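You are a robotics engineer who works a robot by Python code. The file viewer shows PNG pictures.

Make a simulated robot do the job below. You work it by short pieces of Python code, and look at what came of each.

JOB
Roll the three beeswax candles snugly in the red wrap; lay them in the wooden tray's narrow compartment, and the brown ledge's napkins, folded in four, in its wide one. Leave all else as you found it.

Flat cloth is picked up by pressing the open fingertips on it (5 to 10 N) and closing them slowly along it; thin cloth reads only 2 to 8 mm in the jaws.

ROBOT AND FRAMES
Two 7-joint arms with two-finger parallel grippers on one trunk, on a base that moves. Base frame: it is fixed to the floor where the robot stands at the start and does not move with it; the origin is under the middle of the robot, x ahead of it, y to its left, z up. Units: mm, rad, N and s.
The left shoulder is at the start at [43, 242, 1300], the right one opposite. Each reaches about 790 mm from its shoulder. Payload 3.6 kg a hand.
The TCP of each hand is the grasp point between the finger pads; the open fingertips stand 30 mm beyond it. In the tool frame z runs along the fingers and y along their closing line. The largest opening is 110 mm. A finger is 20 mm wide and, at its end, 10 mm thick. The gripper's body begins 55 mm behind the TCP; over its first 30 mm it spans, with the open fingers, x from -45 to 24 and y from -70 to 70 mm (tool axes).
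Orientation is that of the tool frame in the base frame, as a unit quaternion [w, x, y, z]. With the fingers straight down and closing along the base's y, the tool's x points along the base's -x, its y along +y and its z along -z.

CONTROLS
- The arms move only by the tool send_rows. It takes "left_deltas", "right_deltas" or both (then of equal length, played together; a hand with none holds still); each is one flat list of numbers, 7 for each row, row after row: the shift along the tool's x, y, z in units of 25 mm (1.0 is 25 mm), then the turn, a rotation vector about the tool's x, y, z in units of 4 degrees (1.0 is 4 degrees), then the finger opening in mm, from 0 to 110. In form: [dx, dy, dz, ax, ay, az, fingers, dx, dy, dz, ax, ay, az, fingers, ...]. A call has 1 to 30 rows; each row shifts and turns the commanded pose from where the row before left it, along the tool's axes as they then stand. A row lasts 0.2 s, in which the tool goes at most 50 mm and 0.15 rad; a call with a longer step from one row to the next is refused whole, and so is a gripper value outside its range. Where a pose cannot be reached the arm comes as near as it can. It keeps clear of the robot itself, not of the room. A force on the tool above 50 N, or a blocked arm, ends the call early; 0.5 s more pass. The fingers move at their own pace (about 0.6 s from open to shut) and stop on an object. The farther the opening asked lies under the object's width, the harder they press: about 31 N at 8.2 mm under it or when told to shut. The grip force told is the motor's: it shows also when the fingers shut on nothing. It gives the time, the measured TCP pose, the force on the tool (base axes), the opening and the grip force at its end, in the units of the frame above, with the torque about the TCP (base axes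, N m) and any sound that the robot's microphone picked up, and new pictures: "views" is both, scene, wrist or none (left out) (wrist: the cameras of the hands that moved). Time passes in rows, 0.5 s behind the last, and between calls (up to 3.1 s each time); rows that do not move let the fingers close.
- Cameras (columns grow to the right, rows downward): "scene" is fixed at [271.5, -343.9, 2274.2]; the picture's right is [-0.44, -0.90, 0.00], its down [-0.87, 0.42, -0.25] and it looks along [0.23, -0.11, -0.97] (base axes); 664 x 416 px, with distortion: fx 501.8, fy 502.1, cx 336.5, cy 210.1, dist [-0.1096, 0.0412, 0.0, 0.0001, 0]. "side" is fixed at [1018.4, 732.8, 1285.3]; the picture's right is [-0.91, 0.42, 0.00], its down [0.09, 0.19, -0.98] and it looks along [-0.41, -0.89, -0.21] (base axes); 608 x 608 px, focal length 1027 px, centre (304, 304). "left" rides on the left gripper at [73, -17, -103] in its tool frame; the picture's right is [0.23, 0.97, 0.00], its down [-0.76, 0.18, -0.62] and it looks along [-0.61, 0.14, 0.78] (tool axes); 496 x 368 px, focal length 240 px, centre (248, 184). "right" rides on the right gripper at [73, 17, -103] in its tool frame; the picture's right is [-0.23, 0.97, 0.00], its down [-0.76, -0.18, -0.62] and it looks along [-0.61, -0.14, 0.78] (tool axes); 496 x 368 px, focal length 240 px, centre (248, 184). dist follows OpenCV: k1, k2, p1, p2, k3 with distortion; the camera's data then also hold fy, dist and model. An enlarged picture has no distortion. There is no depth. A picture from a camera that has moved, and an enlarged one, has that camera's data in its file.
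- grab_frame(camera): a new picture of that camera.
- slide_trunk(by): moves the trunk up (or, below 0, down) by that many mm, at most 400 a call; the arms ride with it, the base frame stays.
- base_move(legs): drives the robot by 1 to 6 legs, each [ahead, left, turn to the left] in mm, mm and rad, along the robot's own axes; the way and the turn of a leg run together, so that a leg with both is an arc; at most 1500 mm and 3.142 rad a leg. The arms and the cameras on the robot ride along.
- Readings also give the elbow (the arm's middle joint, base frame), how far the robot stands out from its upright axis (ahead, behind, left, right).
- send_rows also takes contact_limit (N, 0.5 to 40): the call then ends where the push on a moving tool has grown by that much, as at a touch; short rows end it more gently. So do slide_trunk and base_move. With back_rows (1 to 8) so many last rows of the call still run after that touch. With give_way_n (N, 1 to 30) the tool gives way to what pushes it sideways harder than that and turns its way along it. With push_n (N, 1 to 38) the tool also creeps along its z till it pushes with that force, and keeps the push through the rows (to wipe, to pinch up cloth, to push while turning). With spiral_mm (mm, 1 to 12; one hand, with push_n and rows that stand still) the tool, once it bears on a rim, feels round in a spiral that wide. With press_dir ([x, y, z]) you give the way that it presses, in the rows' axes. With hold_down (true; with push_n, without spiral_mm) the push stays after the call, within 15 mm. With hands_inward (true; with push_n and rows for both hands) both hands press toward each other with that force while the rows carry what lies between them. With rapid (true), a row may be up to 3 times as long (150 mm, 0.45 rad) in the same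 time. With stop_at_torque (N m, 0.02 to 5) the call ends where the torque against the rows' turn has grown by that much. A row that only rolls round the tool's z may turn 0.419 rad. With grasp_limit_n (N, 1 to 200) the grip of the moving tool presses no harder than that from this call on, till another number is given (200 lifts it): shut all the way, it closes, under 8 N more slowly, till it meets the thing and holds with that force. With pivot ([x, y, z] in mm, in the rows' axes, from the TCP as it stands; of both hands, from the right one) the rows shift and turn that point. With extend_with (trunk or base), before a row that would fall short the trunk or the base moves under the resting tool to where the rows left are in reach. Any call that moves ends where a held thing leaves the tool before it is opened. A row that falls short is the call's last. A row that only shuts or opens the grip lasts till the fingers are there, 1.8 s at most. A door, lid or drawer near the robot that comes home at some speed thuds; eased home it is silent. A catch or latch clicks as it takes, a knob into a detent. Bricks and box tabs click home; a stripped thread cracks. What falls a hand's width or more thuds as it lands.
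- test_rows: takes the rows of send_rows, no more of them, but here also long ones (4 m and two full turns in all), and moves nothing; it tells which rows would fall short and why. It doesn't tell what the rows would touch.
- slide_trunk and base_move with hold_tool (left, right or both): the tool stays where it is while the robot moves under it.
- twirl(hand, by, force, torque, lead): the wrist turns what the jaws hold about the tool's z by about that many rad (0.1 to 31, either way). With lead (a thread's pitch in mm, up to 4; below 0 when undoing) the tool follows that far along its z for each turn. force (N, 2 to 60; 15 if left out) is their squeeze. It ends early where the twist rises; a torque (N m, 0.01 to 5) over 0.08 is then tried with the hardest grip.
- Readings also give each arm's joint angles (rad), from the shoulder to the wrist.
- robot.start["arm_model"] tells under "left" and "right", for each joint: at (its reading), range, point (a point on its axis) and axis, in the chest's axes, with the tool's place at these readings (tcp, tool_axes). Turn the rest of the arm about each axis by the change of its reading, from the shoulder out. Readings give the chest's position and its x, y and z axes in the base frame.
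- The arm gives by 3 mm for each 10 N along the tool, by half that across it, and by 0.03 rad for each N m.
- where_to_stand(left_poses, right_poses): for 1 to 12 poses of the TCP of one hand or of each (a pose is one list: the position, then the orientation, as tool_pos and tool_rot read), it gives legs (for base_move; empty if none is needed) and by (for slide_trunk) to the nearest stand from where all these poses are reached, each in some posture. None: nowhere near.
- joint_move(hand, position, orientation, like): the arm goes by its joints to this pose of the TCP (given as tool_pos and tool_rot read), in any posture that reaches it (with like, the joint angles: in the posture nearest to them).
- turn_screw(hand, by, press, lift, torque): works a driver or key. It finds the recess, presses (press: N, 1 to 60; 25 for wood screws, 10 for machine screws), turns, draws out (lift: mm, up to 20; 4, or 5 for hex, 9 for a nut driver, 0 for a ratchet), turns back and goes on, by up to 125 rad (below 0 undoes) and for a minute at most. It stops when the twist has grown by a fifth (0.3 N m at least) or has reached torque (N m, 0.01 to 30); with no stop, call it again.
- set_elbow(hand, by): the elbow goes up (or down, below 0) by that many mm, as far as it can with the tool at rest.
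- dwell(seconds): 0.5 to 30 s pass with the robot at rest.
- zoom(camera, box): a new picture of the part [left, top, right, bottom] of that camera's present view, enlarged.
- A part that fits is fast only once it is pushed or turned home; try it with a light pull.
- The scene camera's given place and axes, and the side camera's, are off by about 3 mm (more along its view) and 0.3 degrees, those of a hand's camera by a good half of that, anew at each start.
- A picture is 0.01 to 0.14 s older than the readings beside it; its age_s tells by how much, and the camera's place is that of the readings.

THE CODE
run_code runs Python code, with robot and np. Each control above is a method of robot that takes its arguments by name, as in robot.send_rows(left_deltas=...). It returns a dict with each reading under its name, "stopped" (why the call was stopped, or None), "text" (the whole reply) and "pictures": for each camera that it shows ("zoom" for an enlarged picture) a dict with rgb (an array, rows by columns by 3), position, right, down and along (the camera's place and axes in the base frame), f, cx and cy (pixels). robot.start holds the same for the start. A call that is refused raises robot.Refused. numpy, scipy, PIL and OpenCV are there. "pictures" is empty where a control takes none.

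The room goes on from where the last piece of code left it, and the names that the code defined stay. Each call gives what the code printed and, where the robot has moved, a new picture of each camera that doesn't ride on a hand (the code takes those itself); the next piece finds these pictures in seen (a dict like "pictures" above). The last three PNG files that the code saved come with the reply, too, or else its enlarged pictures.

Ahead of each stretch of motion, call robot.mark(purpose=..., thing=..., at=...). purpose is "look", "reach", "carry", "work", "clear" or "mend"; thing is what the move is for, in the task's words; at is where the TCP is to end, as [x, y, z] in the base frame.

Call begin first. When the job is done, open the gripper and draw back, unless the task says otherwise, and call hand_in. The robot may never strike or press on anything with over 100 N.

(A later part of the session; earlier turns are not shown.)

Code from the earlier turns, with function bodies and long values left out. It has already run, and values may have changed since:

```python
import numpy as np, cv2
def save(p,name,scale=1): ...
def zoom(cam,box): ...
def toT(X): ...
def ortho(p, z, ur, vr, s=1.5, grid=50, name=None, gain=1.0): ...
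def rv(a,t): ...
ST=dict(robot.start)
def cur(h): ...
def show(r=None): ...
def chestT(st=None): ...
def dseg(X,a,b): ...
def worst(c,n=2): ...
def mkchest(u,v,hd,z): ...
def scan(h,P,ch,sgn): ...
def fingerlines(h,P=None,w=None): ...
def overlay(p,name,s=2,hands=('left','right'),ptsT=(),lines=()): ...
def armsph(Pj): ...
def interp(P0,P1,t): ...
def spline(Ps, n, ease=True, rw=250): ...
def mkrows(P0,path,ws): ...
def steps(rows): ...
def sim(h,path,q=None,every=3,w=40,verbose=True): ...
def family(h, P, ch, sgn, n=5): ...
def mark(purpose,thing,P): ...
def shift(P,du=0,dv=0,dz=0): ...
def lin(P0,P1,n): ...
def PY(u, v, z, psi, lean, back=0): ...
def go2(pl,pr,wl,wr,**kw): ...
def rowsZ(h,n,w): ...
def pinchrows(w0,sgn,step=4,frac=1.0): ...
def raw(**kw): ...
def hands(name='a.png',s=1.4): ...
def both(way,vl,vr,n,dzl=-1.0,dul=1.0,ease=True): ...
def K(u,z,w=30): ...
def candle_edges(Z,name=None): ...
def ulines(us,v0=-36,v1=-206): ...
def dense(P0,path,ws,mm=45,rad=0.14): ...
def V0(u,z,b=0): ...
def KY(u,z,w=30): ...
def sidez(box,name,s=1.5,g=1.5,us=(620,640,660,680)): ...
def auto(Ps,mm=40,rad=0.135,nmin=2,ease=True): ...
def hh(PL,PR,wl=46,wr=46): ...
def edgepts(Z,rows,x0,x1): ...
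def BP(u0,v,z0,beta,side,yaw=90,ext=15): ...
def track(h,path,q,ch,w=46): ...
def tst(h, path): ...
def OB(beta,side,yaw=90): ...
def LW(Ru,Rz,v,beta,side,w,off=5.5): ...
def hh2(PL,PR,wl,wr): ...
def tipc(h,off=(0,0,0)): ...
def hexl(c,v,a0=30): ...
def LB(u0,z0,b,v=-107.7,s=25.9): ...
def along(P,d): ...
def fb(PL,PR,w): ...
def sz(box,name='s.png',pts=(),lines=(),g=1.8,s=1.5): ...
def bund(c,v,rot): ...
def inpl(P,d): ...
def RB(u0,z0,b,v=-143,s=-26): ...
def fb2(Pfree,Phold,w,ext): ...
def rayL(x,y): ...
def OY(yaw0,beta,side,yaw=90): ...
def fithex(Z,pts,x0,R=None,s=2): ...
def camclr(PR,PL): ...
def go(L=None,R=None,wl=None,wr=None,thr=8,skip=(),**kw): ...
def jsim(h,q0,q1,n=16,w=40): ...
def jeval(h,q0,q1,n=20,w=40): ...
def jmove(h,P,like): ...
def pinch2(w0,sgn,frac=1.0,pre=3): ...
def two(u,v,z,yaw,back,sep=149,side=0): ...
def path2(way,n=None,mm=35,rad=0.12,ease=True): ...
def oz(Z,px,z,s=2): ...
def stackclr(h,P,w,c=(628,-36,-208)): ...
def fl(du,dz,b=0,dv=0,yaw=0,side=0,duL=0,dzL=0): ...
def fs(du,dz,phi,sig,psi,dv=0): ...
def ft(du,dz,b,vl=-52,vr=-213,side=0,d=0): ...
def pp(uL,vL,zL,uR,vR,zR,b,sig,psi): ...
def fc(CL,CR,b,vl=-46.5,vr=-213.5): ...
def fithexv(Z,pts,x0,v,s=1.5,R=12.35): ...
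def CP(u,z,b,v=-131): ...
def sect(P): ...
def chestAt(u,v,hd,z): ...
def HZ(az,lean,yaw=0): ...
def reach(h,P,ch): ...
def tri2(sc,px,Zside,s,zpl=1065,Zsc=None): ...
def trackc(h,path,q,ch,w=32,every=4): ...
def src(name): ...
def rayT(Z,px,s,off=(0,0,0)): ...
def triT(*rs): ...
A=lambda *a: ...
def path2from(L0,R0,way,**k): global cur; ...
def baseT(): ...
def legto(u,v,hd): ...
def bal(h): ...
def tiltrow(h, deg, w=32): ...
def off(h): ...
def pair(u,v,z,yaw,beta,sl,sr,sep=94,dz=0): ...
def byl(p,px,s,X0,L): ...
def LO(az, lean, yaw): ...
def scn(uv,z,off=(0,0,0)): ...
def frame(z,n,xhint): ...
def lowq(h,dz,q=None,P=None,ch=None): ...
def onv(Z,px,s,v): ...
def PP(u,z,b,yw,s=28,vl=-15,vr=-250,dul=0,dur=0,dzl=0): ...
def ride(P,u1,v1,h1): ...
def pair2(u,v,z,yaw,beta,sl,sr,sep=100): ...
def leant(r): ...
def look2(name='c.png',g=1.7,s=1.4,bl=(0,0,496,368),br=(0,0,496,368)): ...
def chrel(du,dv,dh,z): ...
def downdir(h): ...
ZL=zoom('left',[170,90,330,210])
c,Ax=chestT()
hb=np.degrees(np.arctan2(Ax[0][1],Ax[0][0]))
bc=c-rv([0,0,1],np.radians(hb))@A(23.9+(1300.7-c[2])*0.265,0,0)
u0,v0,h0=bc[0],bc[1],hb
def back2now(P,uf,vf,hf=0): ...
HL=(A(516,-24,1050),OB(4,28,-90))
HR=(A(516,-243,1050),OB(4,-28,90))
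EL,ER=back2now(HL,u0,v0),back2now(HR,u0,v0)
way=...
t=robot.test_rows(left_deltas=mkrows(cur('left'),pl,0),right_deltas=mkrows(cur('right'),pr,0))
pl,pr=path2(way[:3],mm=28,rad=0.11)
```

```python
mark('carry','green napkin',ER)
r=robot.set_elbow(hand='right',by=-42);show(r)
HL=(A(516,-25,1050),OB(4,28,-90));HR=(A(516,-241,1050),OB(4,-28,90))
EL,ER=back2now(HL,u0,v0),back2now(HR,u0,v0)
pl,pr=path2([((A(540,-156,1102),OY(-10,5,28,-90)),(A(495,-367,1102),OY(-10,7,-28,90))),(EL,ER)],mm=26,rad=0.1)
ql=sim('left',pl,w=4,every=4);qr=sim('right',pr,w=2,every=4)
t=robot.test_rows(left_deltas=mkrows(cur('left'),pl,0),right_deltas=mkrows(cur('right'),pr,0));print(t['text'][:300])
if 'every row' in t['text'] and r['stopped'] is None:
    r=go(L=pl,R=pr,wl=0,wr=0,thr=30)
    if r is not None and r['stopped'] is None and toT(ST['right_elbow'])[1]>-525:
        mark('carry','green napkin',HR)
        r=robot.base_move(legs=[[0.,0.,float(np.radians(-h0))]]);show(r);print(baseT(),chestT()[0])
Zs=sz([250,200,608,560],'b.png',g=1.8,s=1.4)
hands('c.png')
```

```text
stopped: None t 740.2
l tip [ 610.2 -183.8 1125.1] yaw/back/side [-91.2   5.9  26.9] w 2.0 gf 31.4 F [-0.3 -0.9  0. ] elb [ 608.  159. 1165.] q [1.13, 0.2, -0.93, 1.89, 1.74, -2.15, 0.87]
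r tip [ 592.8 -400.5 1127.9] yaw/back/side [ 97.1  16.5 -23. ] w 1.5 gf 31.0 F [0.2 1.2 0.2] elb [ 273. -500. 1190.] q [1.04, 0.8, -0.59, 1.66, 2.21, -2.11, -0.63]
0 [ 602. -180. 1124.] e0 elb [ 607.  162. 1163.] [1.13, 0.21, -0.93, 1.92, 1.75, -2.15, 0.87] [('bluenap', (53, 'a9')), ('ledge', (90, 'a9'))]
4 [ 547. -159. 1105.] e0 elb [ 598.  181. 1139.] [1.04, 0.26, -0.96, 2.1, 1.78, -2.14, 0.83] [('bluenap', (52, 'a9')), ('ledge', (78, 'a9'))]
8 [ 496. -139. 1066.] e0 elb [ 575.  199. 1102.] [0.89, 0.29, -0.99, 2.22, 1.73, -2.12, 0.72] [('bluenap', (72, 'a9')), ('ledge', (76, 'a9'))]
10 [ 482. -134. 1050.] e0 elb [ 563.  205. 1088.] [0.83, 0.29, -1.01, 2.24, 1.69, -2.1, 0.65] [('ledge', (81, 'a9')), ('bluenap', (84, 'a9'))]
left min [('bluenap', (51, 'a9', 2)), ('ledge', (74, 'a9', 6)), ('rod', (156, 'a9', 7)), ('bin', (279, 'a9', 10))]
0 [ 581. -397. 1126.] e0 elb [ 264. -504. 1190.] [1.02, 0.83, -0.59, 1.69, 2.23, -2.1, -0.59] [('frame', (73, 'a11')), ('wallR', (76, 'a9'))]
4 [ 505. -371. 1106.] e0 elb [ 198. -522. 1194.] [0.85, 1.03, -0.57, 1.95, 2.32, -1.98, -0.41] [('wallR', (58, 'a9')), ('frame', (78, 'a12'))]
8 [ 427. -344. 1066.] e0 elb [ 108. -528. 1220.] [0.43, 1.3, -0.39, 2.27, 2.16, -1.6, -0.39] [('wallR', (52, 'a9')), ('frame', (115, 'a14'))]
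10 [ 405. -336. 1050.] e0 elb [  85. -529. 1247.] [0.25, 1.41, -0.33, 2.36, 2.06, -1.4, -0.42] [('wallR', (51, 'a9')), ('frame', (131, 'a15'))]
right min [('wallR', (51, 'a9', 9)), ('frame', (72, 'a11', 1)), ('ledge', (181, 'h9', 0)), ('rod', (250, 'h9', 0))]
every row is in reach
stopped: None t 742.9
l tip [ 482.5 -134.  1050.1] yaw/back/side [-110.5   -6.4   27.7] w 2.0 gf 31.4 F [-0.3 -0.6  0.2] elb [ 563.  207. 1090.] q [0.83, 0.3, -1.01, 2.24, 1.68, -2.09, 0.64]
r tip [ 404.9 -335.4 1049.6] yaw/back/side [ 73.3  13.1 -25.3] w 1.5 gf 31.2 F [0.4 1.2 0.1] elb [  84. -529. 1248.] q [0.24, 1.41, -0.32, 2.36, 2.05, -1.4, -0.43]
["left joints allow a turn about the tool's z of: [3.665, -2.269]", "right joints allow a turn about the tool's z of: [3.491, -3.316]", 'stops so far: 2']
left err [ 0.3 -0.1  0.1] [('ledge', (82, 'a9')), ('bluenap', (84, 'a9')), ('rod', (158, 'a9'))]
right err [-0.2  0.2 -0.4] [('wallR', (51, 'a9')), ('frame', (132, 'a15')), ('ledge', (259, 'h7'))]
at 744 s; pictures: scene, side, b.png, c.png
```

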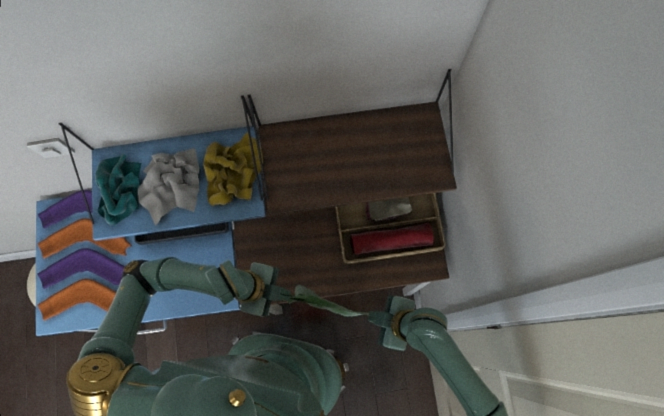

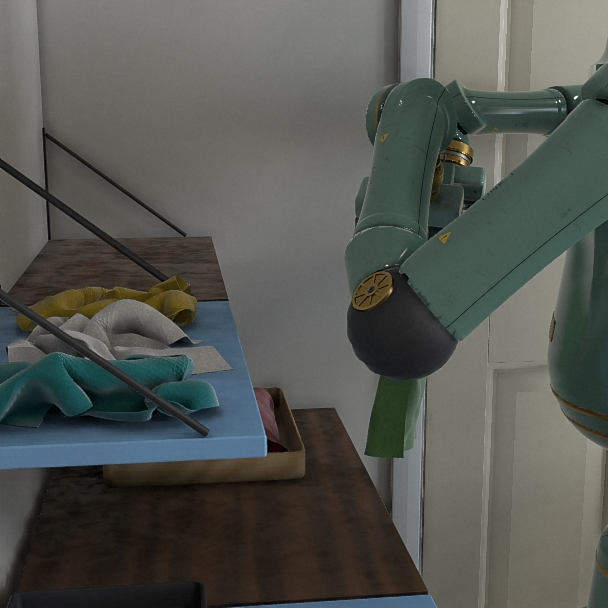

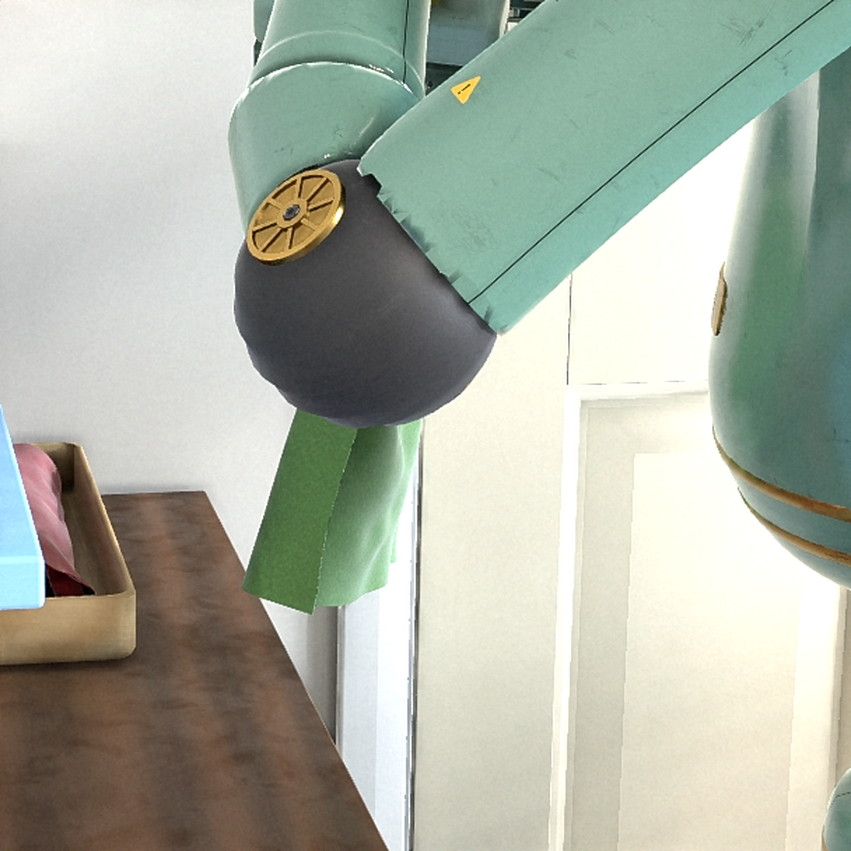

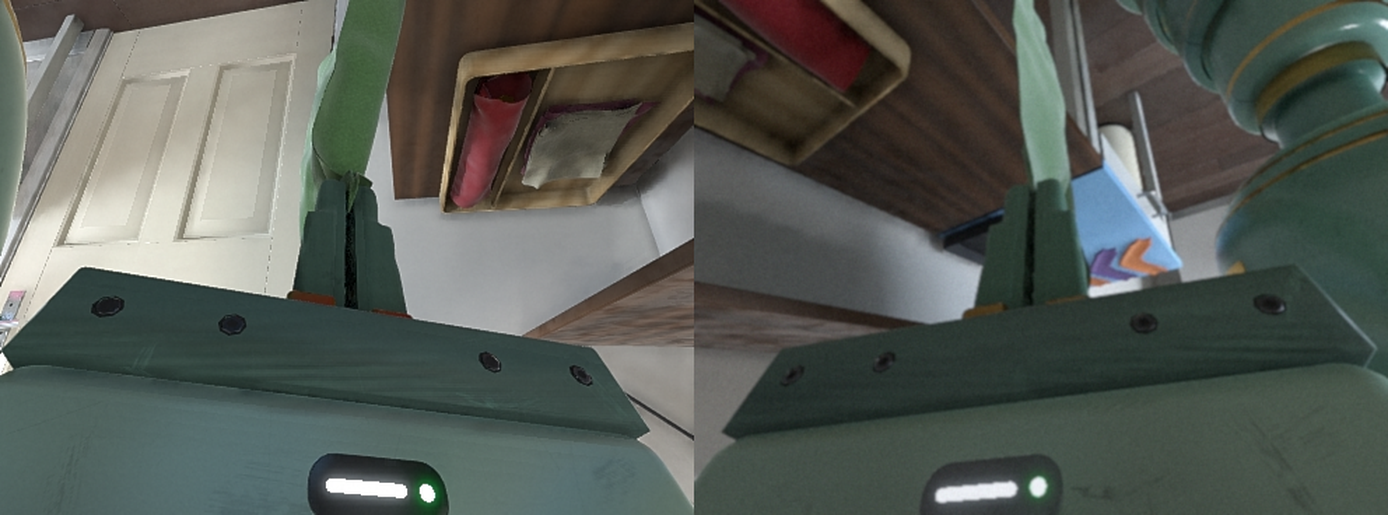

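```python
mark('carry','green napkin',HR)
r=robot.set_elbow(hand='right',by=-70);show(r)
if r['stopped'] is None and toT(ST['right_elbow'])[1]>-525:
    r=robot.base_move(legs=[[0.,0.,float(np.radians(-h0))]]);show(r);print(baseT(),chestT()[0])
Zs=sz([280,230,520,550],'b.png',g=2.0,s=1.5)
Z=zoom('scene',[215,235,375,335]);ortho(Z,900,(440,620),(-320,50),s=3,grid=50,name='a.png',gain=2.0)
look2('c.png',g=1.8,bl=(130,0,370,200),br=(130,0,370,200))
```

```text
stopped: None t 744.9
l tip [ 482.8 -134.3 1050.4] yaw/back/side [-110.4   -6.3   27.8] w 2.0 gf 31.1 F [-0.5 -1.1  0.2] elb [ 564.  206. 1090.] q [0.83, 0.3, -1.01, 2.24, 1.69, -2.09, 0.65]
r tip [ 405.2 -335.3 1049.3] yaw/back/side [ 72.9  13.2 -25.6] w 1.5 gf 30.9 F [ 0.7  1.5 -0.2] elb [  84. -509. 1179.] q [0.07, 1.18, -0.04, 2.36, 2.1, -1.72, -0.28]
stopped: None t 746.6
l tip [ 515.9  -25.5 1050. ] yaw/back/side [-92.1   3.6  28.3] w 2.0 gf 31.5 F [ 0.  -1.4  0.3] elb [ 471.  322. 1089.] q [0.83, 0.3, -1.01, 2.25, 1.69, -2.09, 0.64]
r tip [ 515.6 -241.4 1049. ] yaw/back/side [ 91.7   3.8 -28.2] w 1.5 gf 30.9 F [0.  1.6 0. ] elb [ 278. -518. 1180.] q [0.08, 1.18, -0.04, 2.36, 2.1, -1.71, -0.28]
(np.float64(202.30872900164445), np.float64(12.769814788758026), np.float64(-0.16169164905551742)) [ 228.3   11.2 1300.3]
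at 748 s; pictures: scene, side, b.png, a.png, c.png
```

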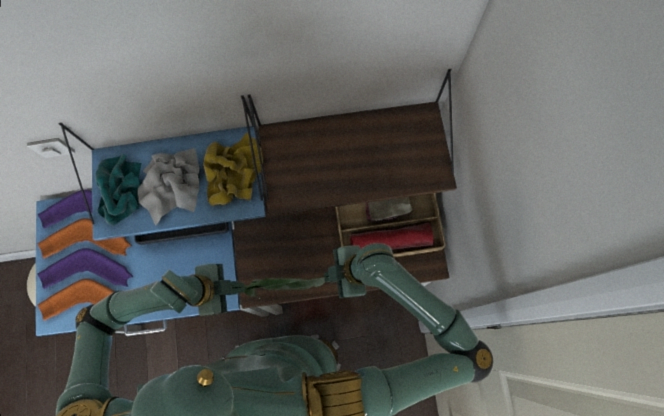

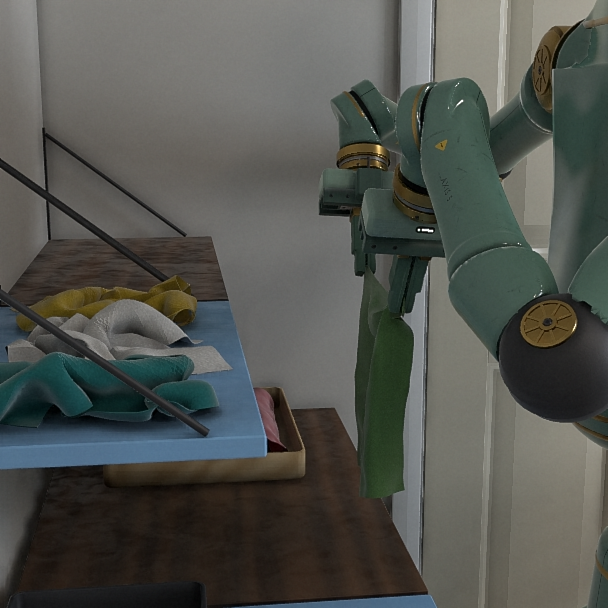

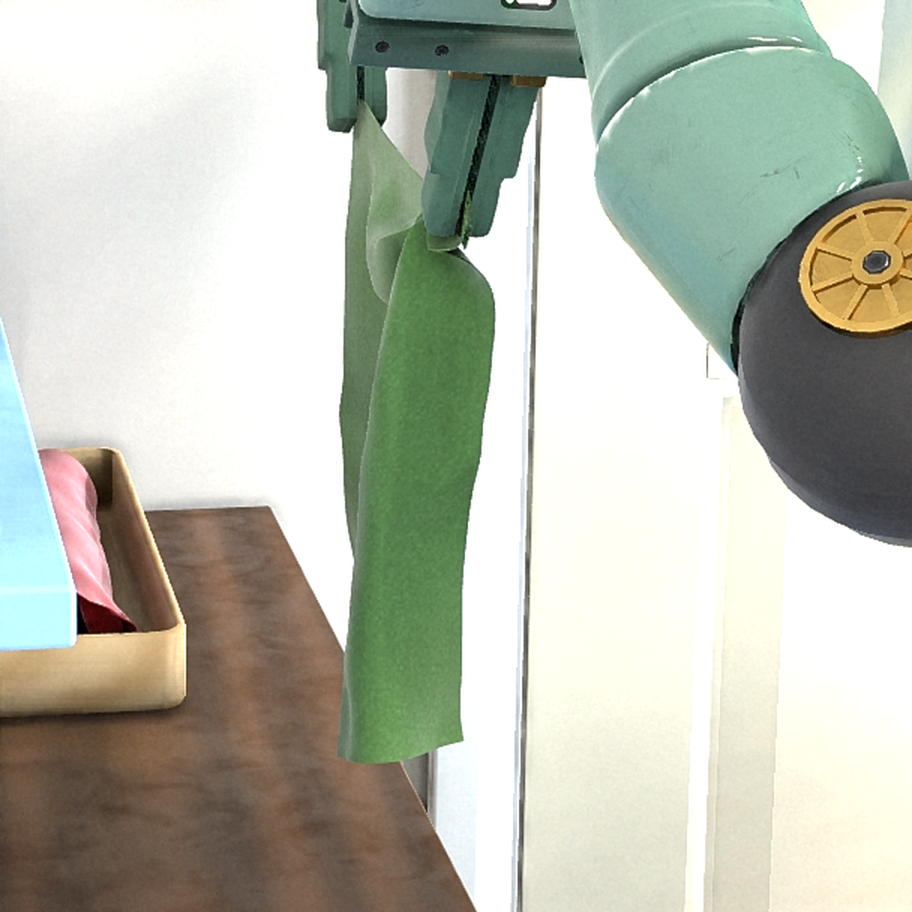

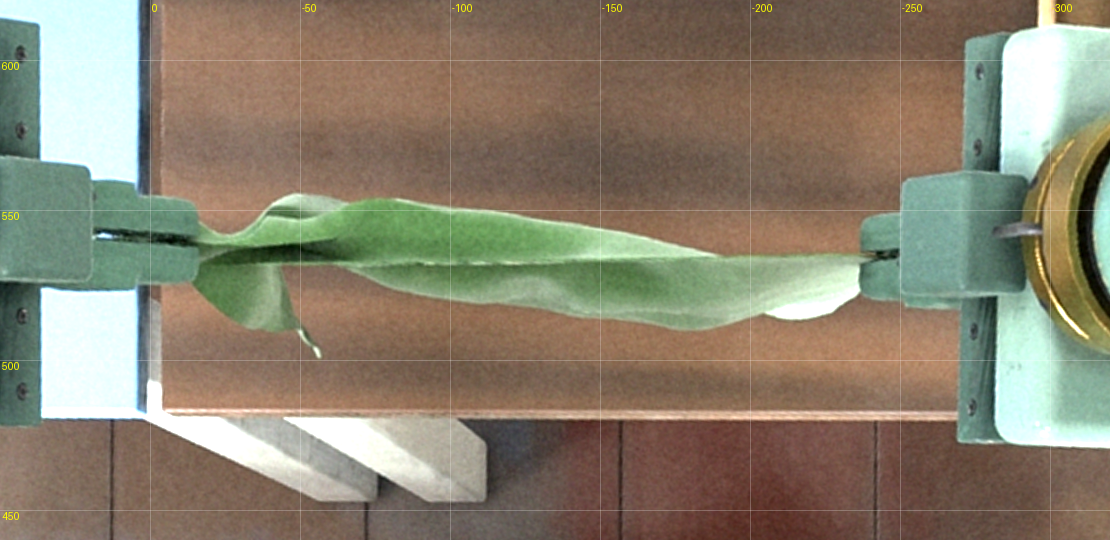

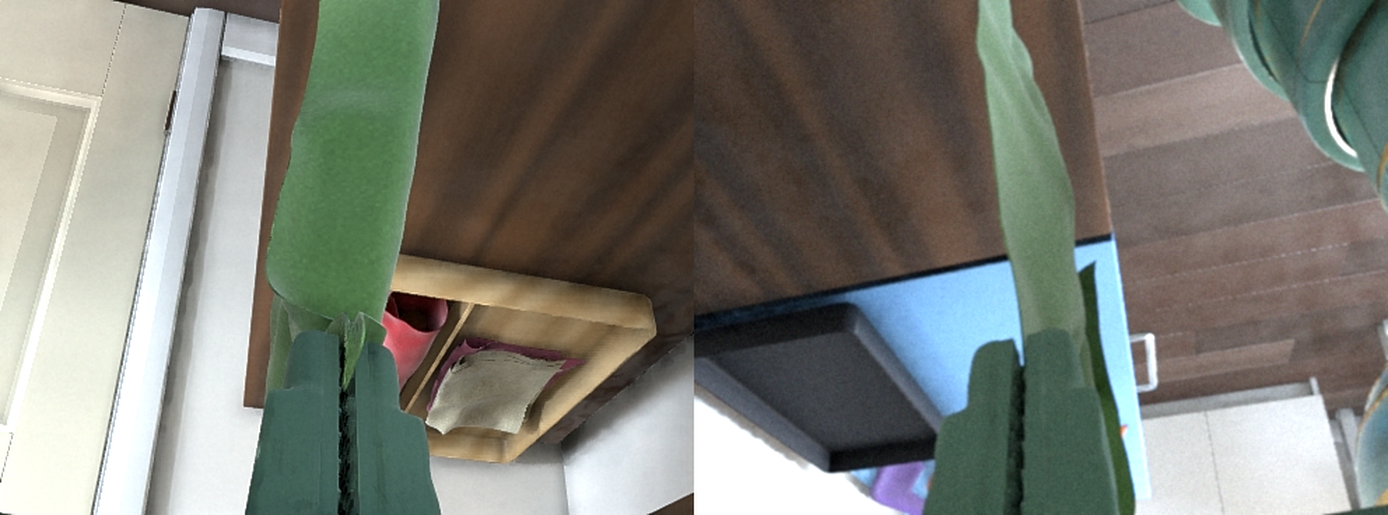

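```python
P0=cur('left');Pe=(A(516,-29,1050),OB(4,-6,-98))
pl=auto([P0,Pe],mm=20,rad=0.1);ql=sim('left',pl,w=3,every=3)
t=robot.test_rows(left_deltas=mkrows(P0,pl,0));print(t['text'][:300])
if 'every row' in t['text']:
    mark('work','green napkin',Pe)
    r=go(L=pl,wl=0,thr=25)
Zs=sz([280,230,520,550],'b.png',g=2.0,s=1.5)
Z=zoom('scene',[215,235,375,335]);ortho(Z,900,(440,620),(-320,50),s=3,grid=50,name='a.png',gain=2.0)
look2('c.png',g=1.8,bl=(130,0,370,200),br=(130,0,370,200))
```

```text
0 [ 516.  -26. 1050.] e0 elb [ 481.  316. 1100.] [0.88, 0.28, -1.05, 2.23, 1.73, -2.13, 0.69] [('bluenap', (125, 'h25')), ('ledge', (142, 'h25'))]
3 [ 516.  -27. 1050.] e0 elb [ 526.  283. 1158.] [1.13, 0.18, -1.25, 2.1, 1.95, -2.27, 0.9] [('bluenap', (127, 'h25')), ('ledge', (146, 'a9'))]
6 [ 516.  -29. 1050.] e0 elb [ 549.  239. 1214.] [1.35, 0.05, -1.43, 1.93, 2.17, -2.36, 1.01] [('bluenap', (128, 'h25')), ('ledge', (150, 'h25'))]
7 [ 516.  -29. 1050.] e0 elb [ 551.  230. 1225.] [1.38, 0.02, -1.47, 1.9, 2.21, -2.37, 1.02] [('bluenap', (128, 'h25')), ('ledge', (151, 'h25'))]
left min [('bluenap', (123, 'a9', 4)), ('ledge', (142, 'h25', 0)), ('rod', (184, 'a9', 3)), ('table', (292, 'a9', 0))]
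every row is in reach
stopped: None t 750.1
l tip [ 516.2  -29.9 1050.3] yaw/back/side [-97.4   3.9  -6. ] w 2.0 gf 31.0 F [-0.1 -1.5  0.1] elb [ 552.  230. 1229.] q [1.4, 0.02, -1.48, 1.9, 2.21, -2.34, 1.01]
r tip [ 515.6 -241.5 1048.9] yaw/back/side [ 91.7   3.8 -28.2] w 1.5 gf 31.2 F [ 0.1  1.8 -0.2] elb [ 278. -518. 1180.] q [0.08, 1.18, -0.04, 2.36, 2.1, -1.71, -0.28]
["left joints allow a turn about the tool's z of: [4.363, -2.967]", 'stops so far: 2']
left err [ 0.2 -0.9  0.3] [('bluenap', (128, 'h25')), ('ledge', (151, 'h25')), ('rod', (190, 'h23'))]
at 751 s; pictures: scene, side, b.png, a.png, c.png
```

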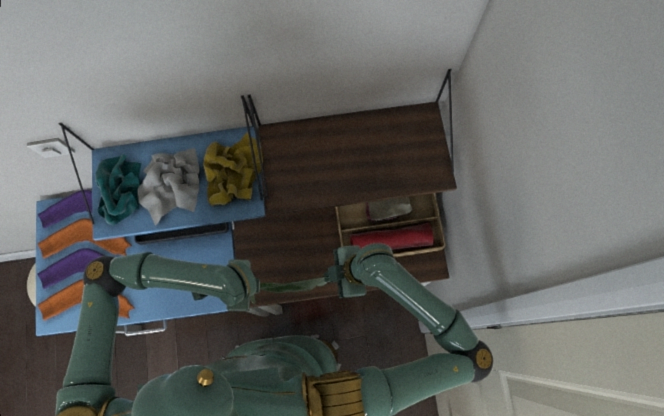

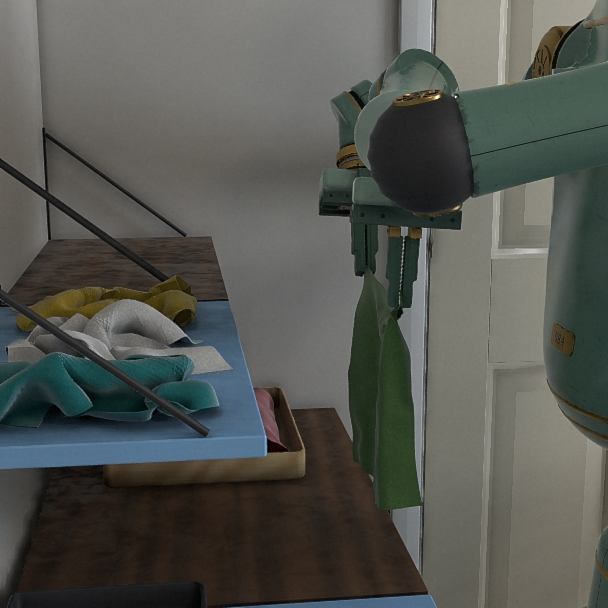

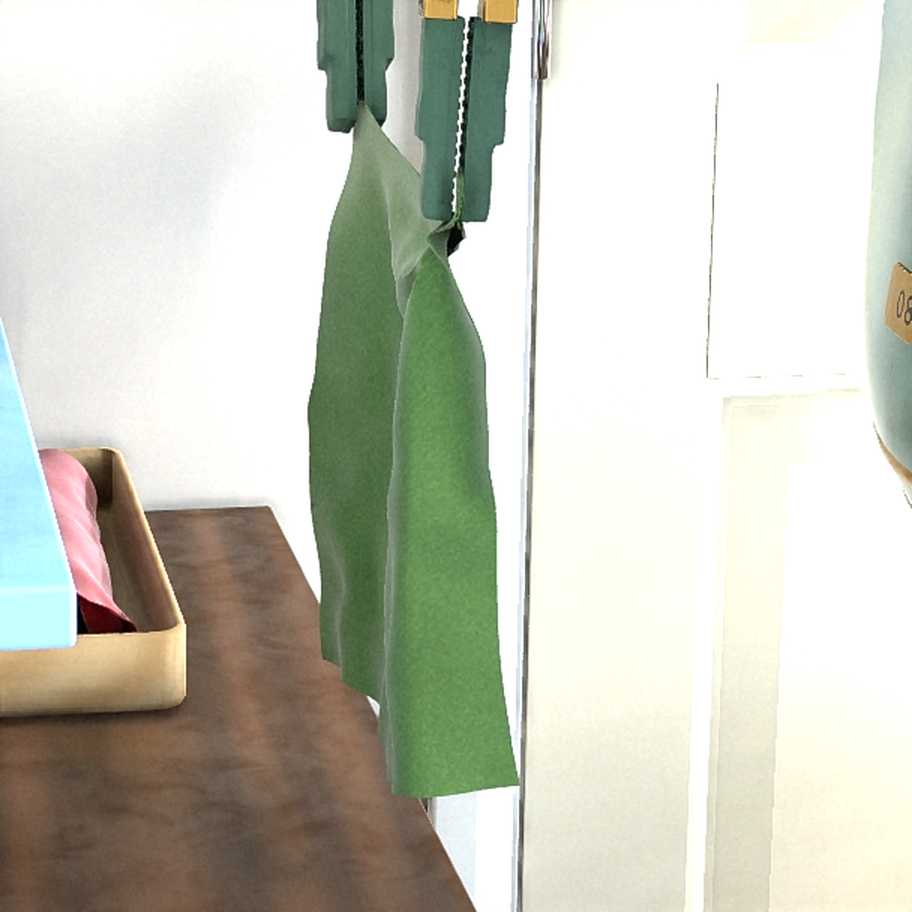

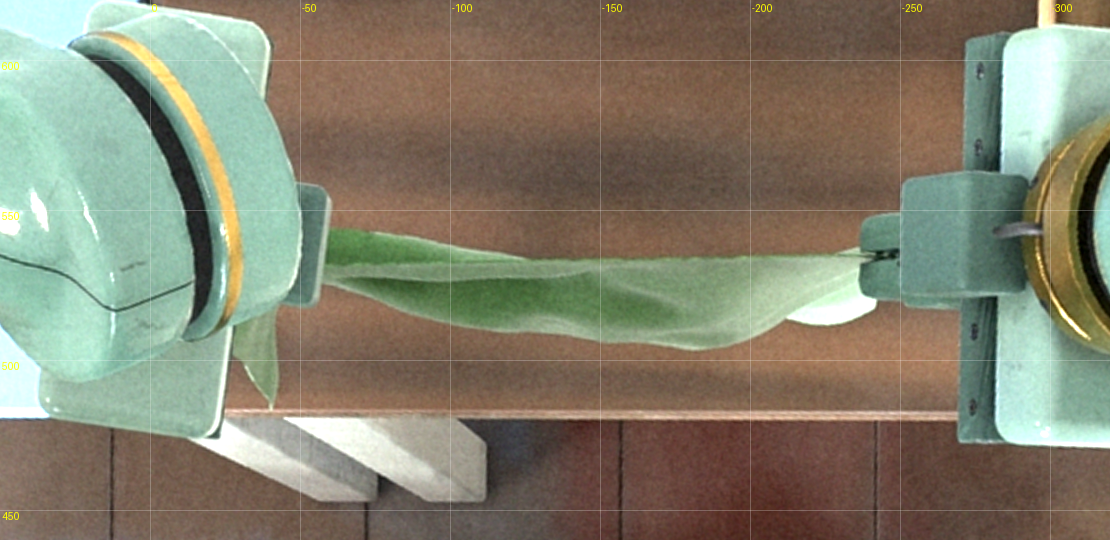

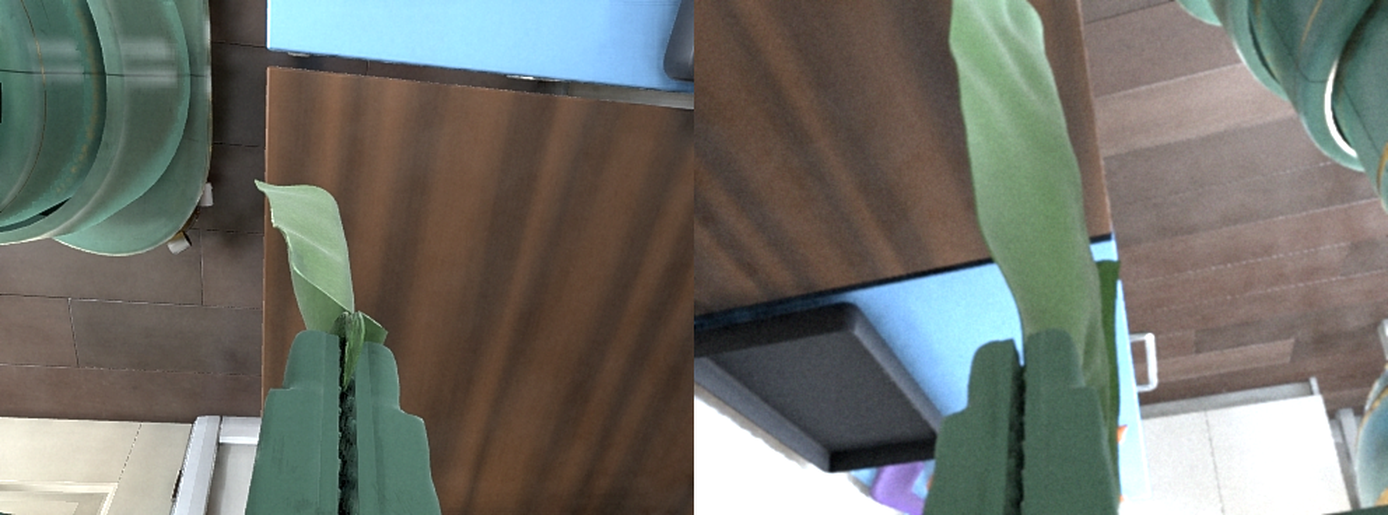

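```python
Zs=sz([365,285,435,365],'b.png',g=2.2,s=1.5)
ZL=zoom('left',[205,85,295,185]);save(np.clip(ZL['rgb']*1.8,0,255).astype(np.uint8),'c.png',2)
ZR=zoom('right',[215,60,315,200]);save(np.clip(ZR['rgb']*2.0,0,255).astype(np.uint8),'a.png',2)
```

```text
at 751 s; pictures: b.png, c.png, a.png
```

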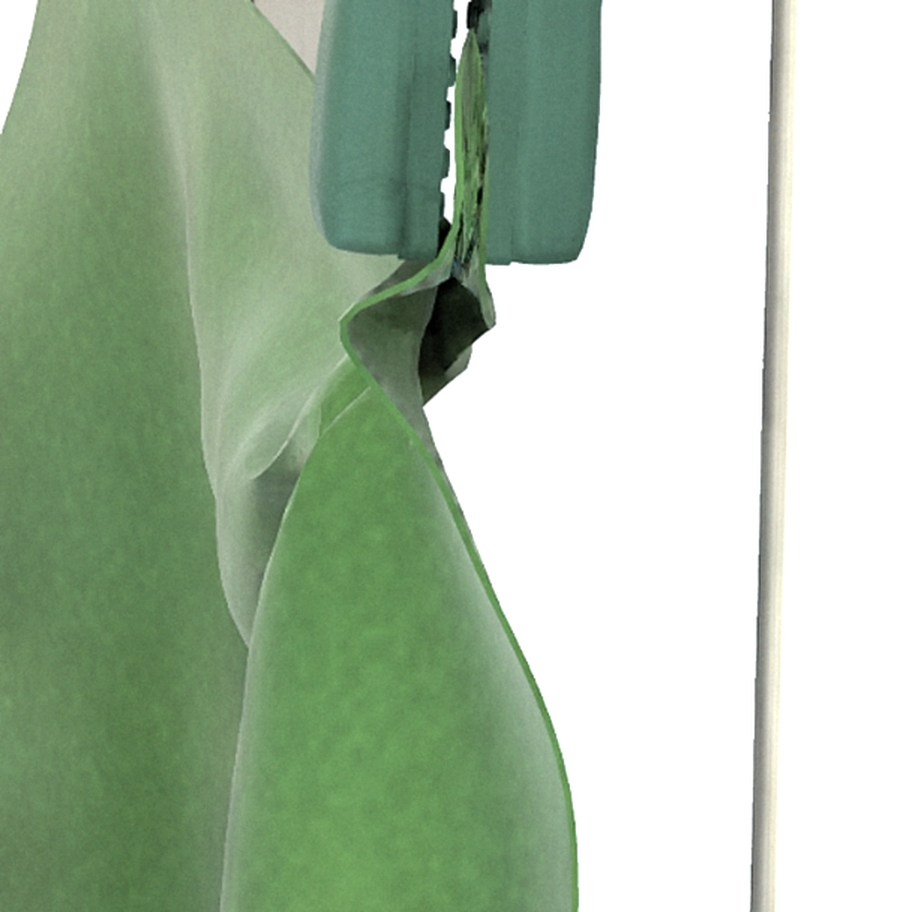

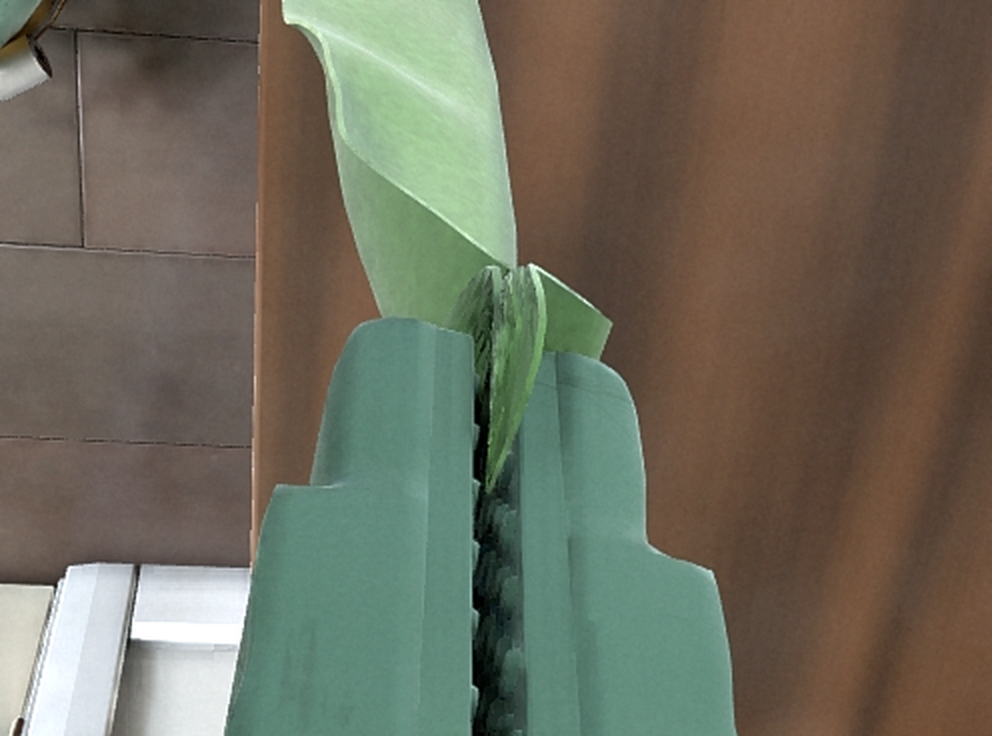

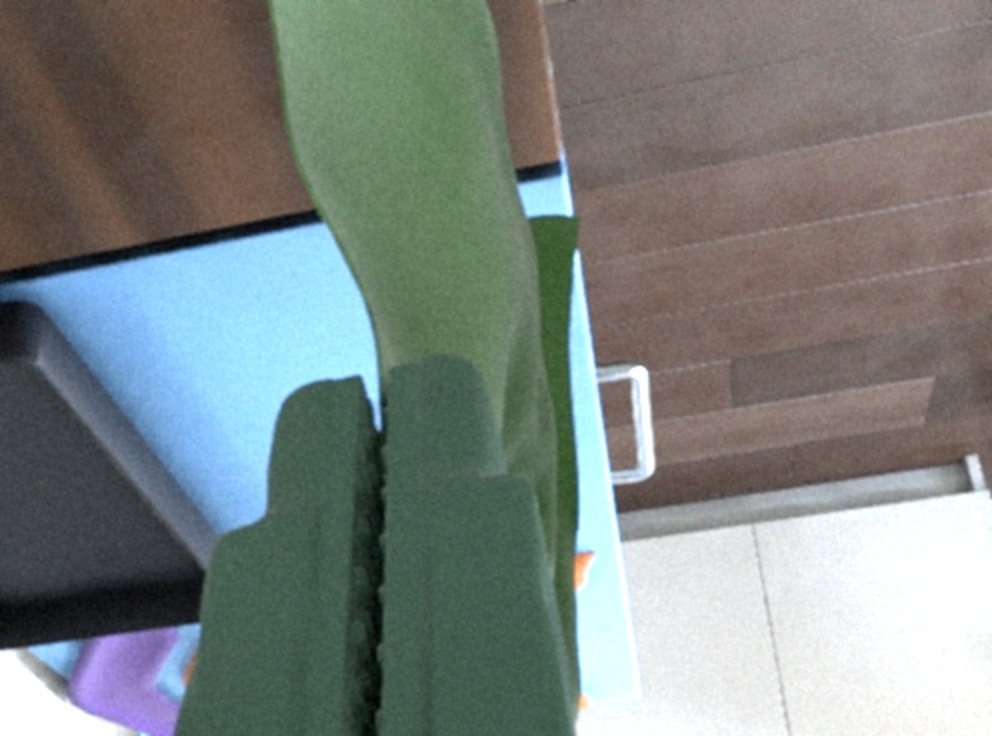

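```python
P0=cur('left');Pe=(A(520,-30,1050),OB(2,10,-42))
pl=auto([P0,Pe],mm=20,rad=0.12);ql=sim('left',pl,w=3,every=3)
t=robot.test_rows(left_deltas=mkrows(P0,pl,0));print(t['text'][:300])
if 'every row' in t['text']:
    mark('work','green napkin',Pe)
    r=go(L=pl,wl=0,thr=25)
Zs=sz([280,230,520,550],'b.png',g=2.0,s=1.5)
Z=zoom('scene',[215,235,375,335]);ortho(Z,900,(440,620),(-320,50),s=3,grid=50,name='a.png',gain=2.0)
look2('c.png',g=1.8,bl=(130,0,370,200),br=(130,0,370,200))
```

```text
0 [ 516.  -30. 1050.] e0 elb [ 553.  233. 1228.] [1.4, 0.03, -1.47, 1.9, 2.19, -2.32, 1.04] [('bluenap', (128, 'h25')), ('ledge', (150, 'h23'))]
3 [ 517.  -30. 1050.] e0 elb [ 552.  249. 1223.] [1.38, 0.08, -1.44, 1.93, 2.13, -2.23, 1.22] [('bluenap', (122, 'h23')), ('ledge', (145, 'h23'))]
6 [ 519.  -30. 1050.] e0 elb [ 549.  270. 1215.] [1.35, 0.15, -1.41, 1.98, 2.04, -2.11, 1.46] [('bluenap', (121, 'h23')), ('ledge', (143, 'h23'))]
9 [ 520.  -30. 1050.] e0 elb [ 546.  286. 1208.] [1.32, 0.2, -1.4, 2.04, 1.95, -2.03, 1.66] [('bluenap', (126, 'h23')), ('ledge', (145, 'h23'))]
10 [ 520.  -30. 1050.] e0 elb [ 545.  290. 1207.] [1.32, 0.21, -1.4, 2.05, 1.93, -2.01, 1.71] [('bluenap', (128, 'h23')), ('ledge', (146, 'h23'))]
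left min [('bluenap', (120, 'h23', 5)), ('ledge', (143, 'h23', 4)), ('rod', (189, 'h23', 0)), ('wallB', (336, 'a9', 0))]
every row is in reach
stopped: None t 753.6
l tip [ 520.1  -29.7 1049.5] yaw/back/side [-42.5   2.1   9.7] w 2.0 gf 31.1 F [-0.4 -0.4  0. ] elb [ 544.  289. 1202.] q [1.3, 0.2, -1.38, 2.05, 1.94, -2.04, 1.72]
r tip [ 515.6 -241.4 1049.1] yaw/back/side [ 91.7   3.7 -28.1] w 1.5 gf 31.2 F [0.  0.6 0.3] elb [ 278. -518. 1180.] q [0.08, 1.18, -0.04, 2.36, 2.1, -1.71, -0.28]
["left joints allow a turn about the tool's z of: [5.061, -1.396]", 'stops so far: 2']
left err [ 0.1  0.3 -0.5] [('bluenap', (127, 'a9')), ('ledge', (146, 'h23')), ('rod', (192, 'a9'))]
at 754 s; pictures: scene, side, b.png, a.png, c.png
```

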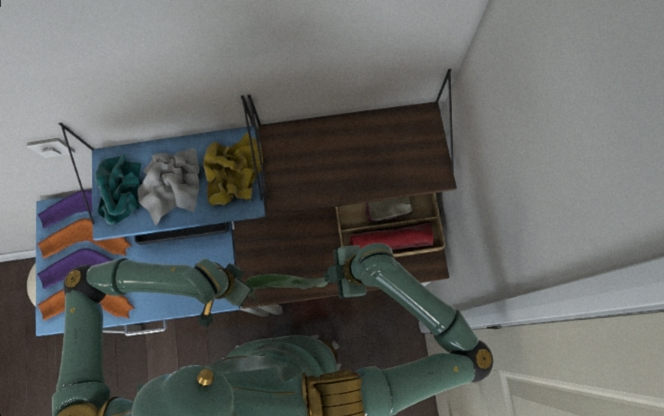

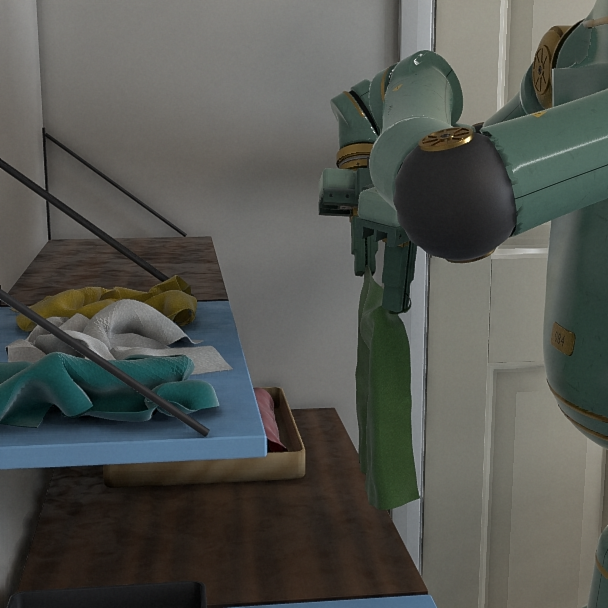

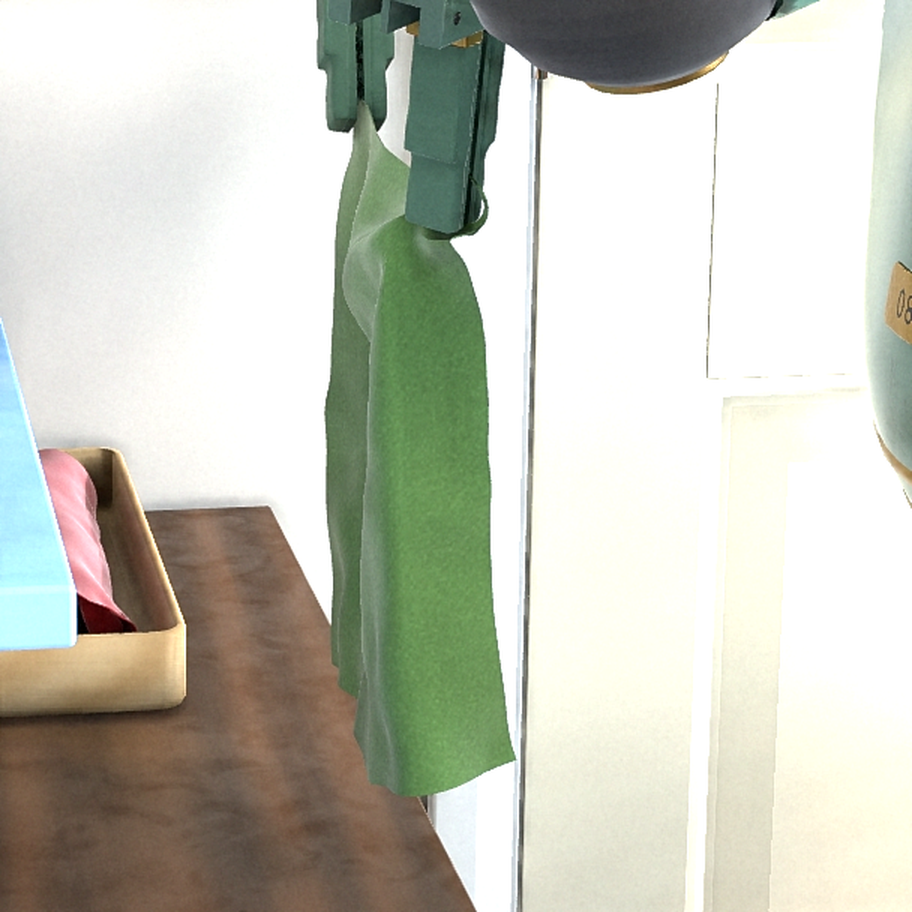

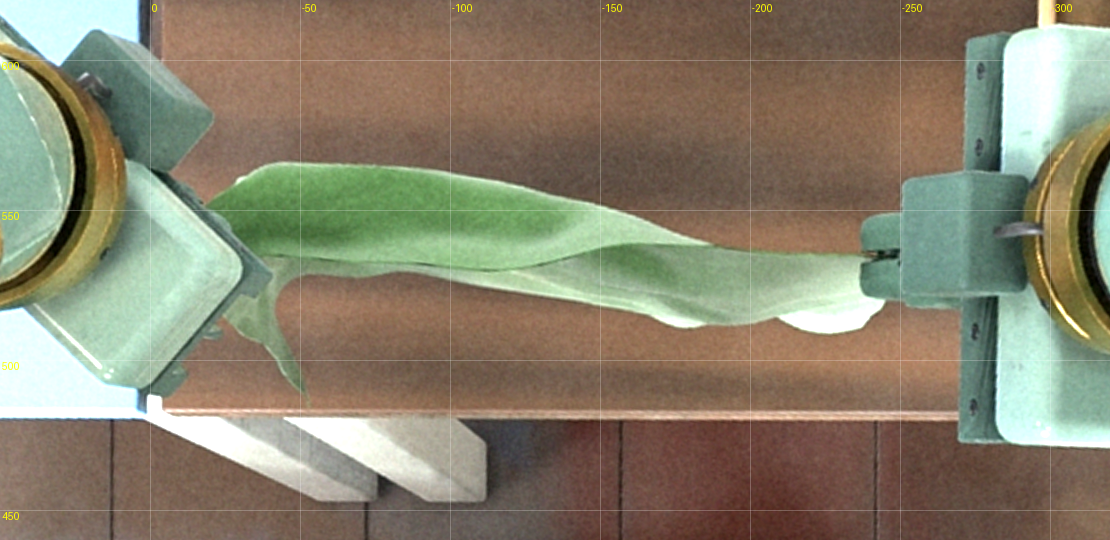

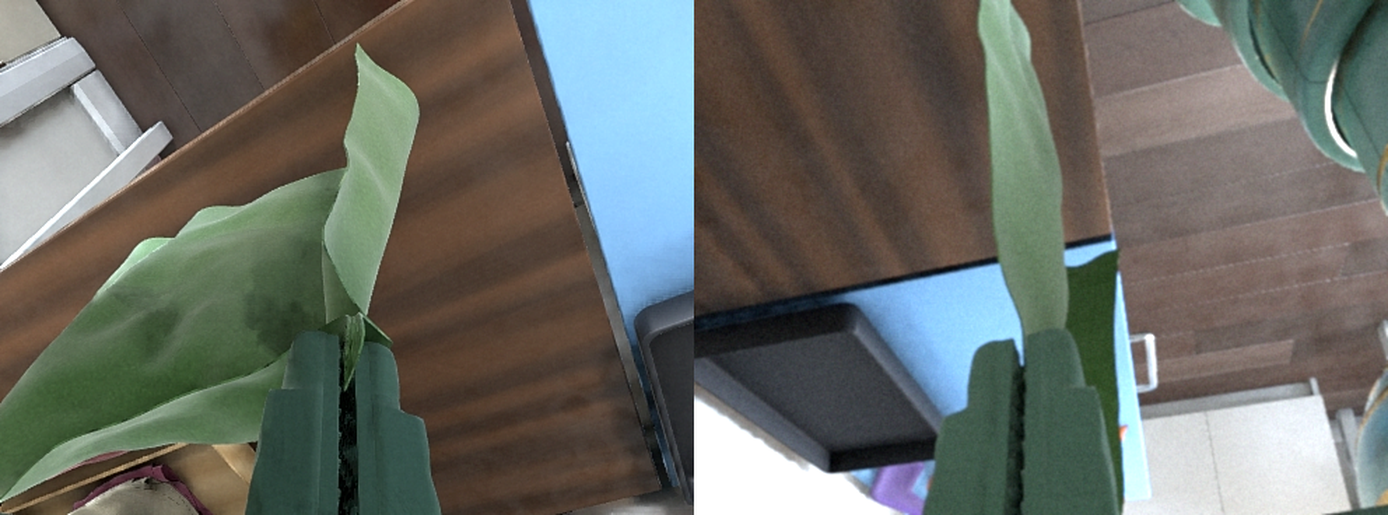

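```python
print('flange corner',triT(rayT(Zs,(514,760),1.5),scn((488,-51),900)),'fold foot',onv(Zs,(415,797),1.5,-32),'right corner',onv(Zs,(333,665),1.5,-255))
def PG(u,z,b,dv,yl=-45,sl=14,yr=90,sr=28,dzl=0,dul=2): return ((A(u+dul,-28+dv,z+dzl),OB(b,sl,yl)),(A(u,-241+dv,z),OB(b,-sr,yr)))
way=[PG(528,1040,4,35,dzl=4),PG(532,1022,4,62,dzl=4),PG(532,1000,4,55,dzl=4),PG(534,994,5,25,dzl=4),PG(540,992,7,-5,dzl=4),PG(562,987,11,-12,yr=85,dzl=3),PG(594,968,17,-12,yr=79,sl=17,dzl=2),PG(632,926,25,-12,yr=70,sl=20),PG(672,872,30,-12,yr=64,sl=22)]
pl,pr=path2(way,mm=18,rad=0.07);print(len(pl))
ql=sim('left',pl,w=2,every=4);qr=sim('right',pr,w=2,every=6)
```

```text
flange corner (array([490.9, -41.1, 835.5]), [3.0, 3.0]) fold foot [528.9 -32.  825.6] right corner [ 521.3 -255.   794.4]
27
0 [ 522.  -23. 1049.] e0 elb [ 541.  298. 1198.] [1.28, 0.23, -1.37, 2.07, 1.92, -2.04, 1.69] [('bluenap', (126, 'h23')), ('ledge', (144, 'h23'))]
4 [ 531.   14. 1042.] e0 elb [ 521.  346. 1177.] [1.19, 0.39, -1.3, 2.18, 1.84, -2.01, 1.54] [('bluenap', (116, 'h23')), ('ledge', (132, 'h23'))]
8 [ 534.   24. 1002.] e0 elb [ 501.  357. 1146.] [1.06, 0.43, -1.3, 2.16, 1.7, -1.97, 1.44] [('ledge', (112, 'h23')), ('bluenap', (112, 'h23'))]
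12 [547. -36. 995.] e0 elb [ 512.  298. 1137.] [1.07, 0.24, -1.35, 2.02, 1.58, -1.98, 1.47] [('ledge', (104, 'h23')), ('bluenap', (106, 'h23'))]
16 [603. -40. 963.] e0 elb [ 491.  307. 1108.] [0.94, 0.26, -1.31, 1.92, 1.22, -1.78, 1.19] [('ledge', (57, 'h23')), ('bluenap', (65, 'h23'))]
20 [640. -40. 919.] e0 elb [ 472.  315. 1089.] [0.86, 0.29, -1.34, 1.8, 0.92, -1.49, 0.97] [('ledge', (35, 'h23')), ('bluenap', (51, 'h23'))]
24 [665. -40. 884.] e0 elb [ 466.  312. 1082.] [0.83, 0.28, -1.36, 1.65, 0.77, -1.27, 0.85] [('ledge', (35, 'h24')), ('bluenap', (52, 'h24'))]
26 [674. -40. 872.] e0 elb [ 464.  309. 1080.] [0.82, 0.27, -1.37, 1.6, 0.73, -1.19, 0.82] [('ledge', (40, 'h24')), ('bluenap', (59, 'h24'))]
left min [('ledge', (33, 'h24', 23)), ('bluenap', (49, 'h24', 22)), ('rod', (125, 'h5', 22)), ('bin', (149, 'h25', 26))]
0 [ 519. -235. 1048.] e0 elb [ 286. -516. 1176.] [0.14, 1.17, -0.11, 2.36, 2.08, -1.73, -0.26] [('wallR', (64, 'a9')), ('frame', (65, 'a9'))]
6 [ 532. -179. 1022.] e0 elb [ 326. -480. 1127.] [0.35, 0.96, -0.4, 2.34, 1.92, -1.81, -0.09] [('frame', (89, 'a9')), ('wallR', (100, 'a9'))]
12 [ 545. -249.  991.] e0 elb [ 271. -498. 1138.] [0.03, 1.04, -0.11, 2.23, 1.88, -1.65, -0.46] [('wallR', (82, 'a9')), ('frame', (88, 'a9'))]
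18 [ 621. -253.  940.] e0 elb [ 275. -447. 1075.] [0.06, 0.78, -0.12, 2.01, 1.56, -1.5, -0.55] [('ledge', (38, 'h7')), ('frame', (132, 'a9'))]
24 [ 663. -253.  885.] e0 elb [ 285. -404. 1042.] [0.1, 0.6, -0.13, 1.78, 1.4, -1.35, -0.73] [('ledge', (29, 'h8')), ('roll', (113, 'h3'))]
26 [ 672. -253.  872.] e0 elb [ 288. -396. 1036.] [0.11, 0.57, -0.13, 1.72, 1.38, -1.31, -0.78] [('ledge', (36, 'h8')), ('roll', (98, 'h3'))]
right min [('ledge', (28, 'h8', 23)), ('wallR', (64, 'a9', 0)), ('frame', (65, 'a9', 0)), ('roll', (98, 'h3', 26))]
at 754 s; pictures: none, as the robot has not moved
```

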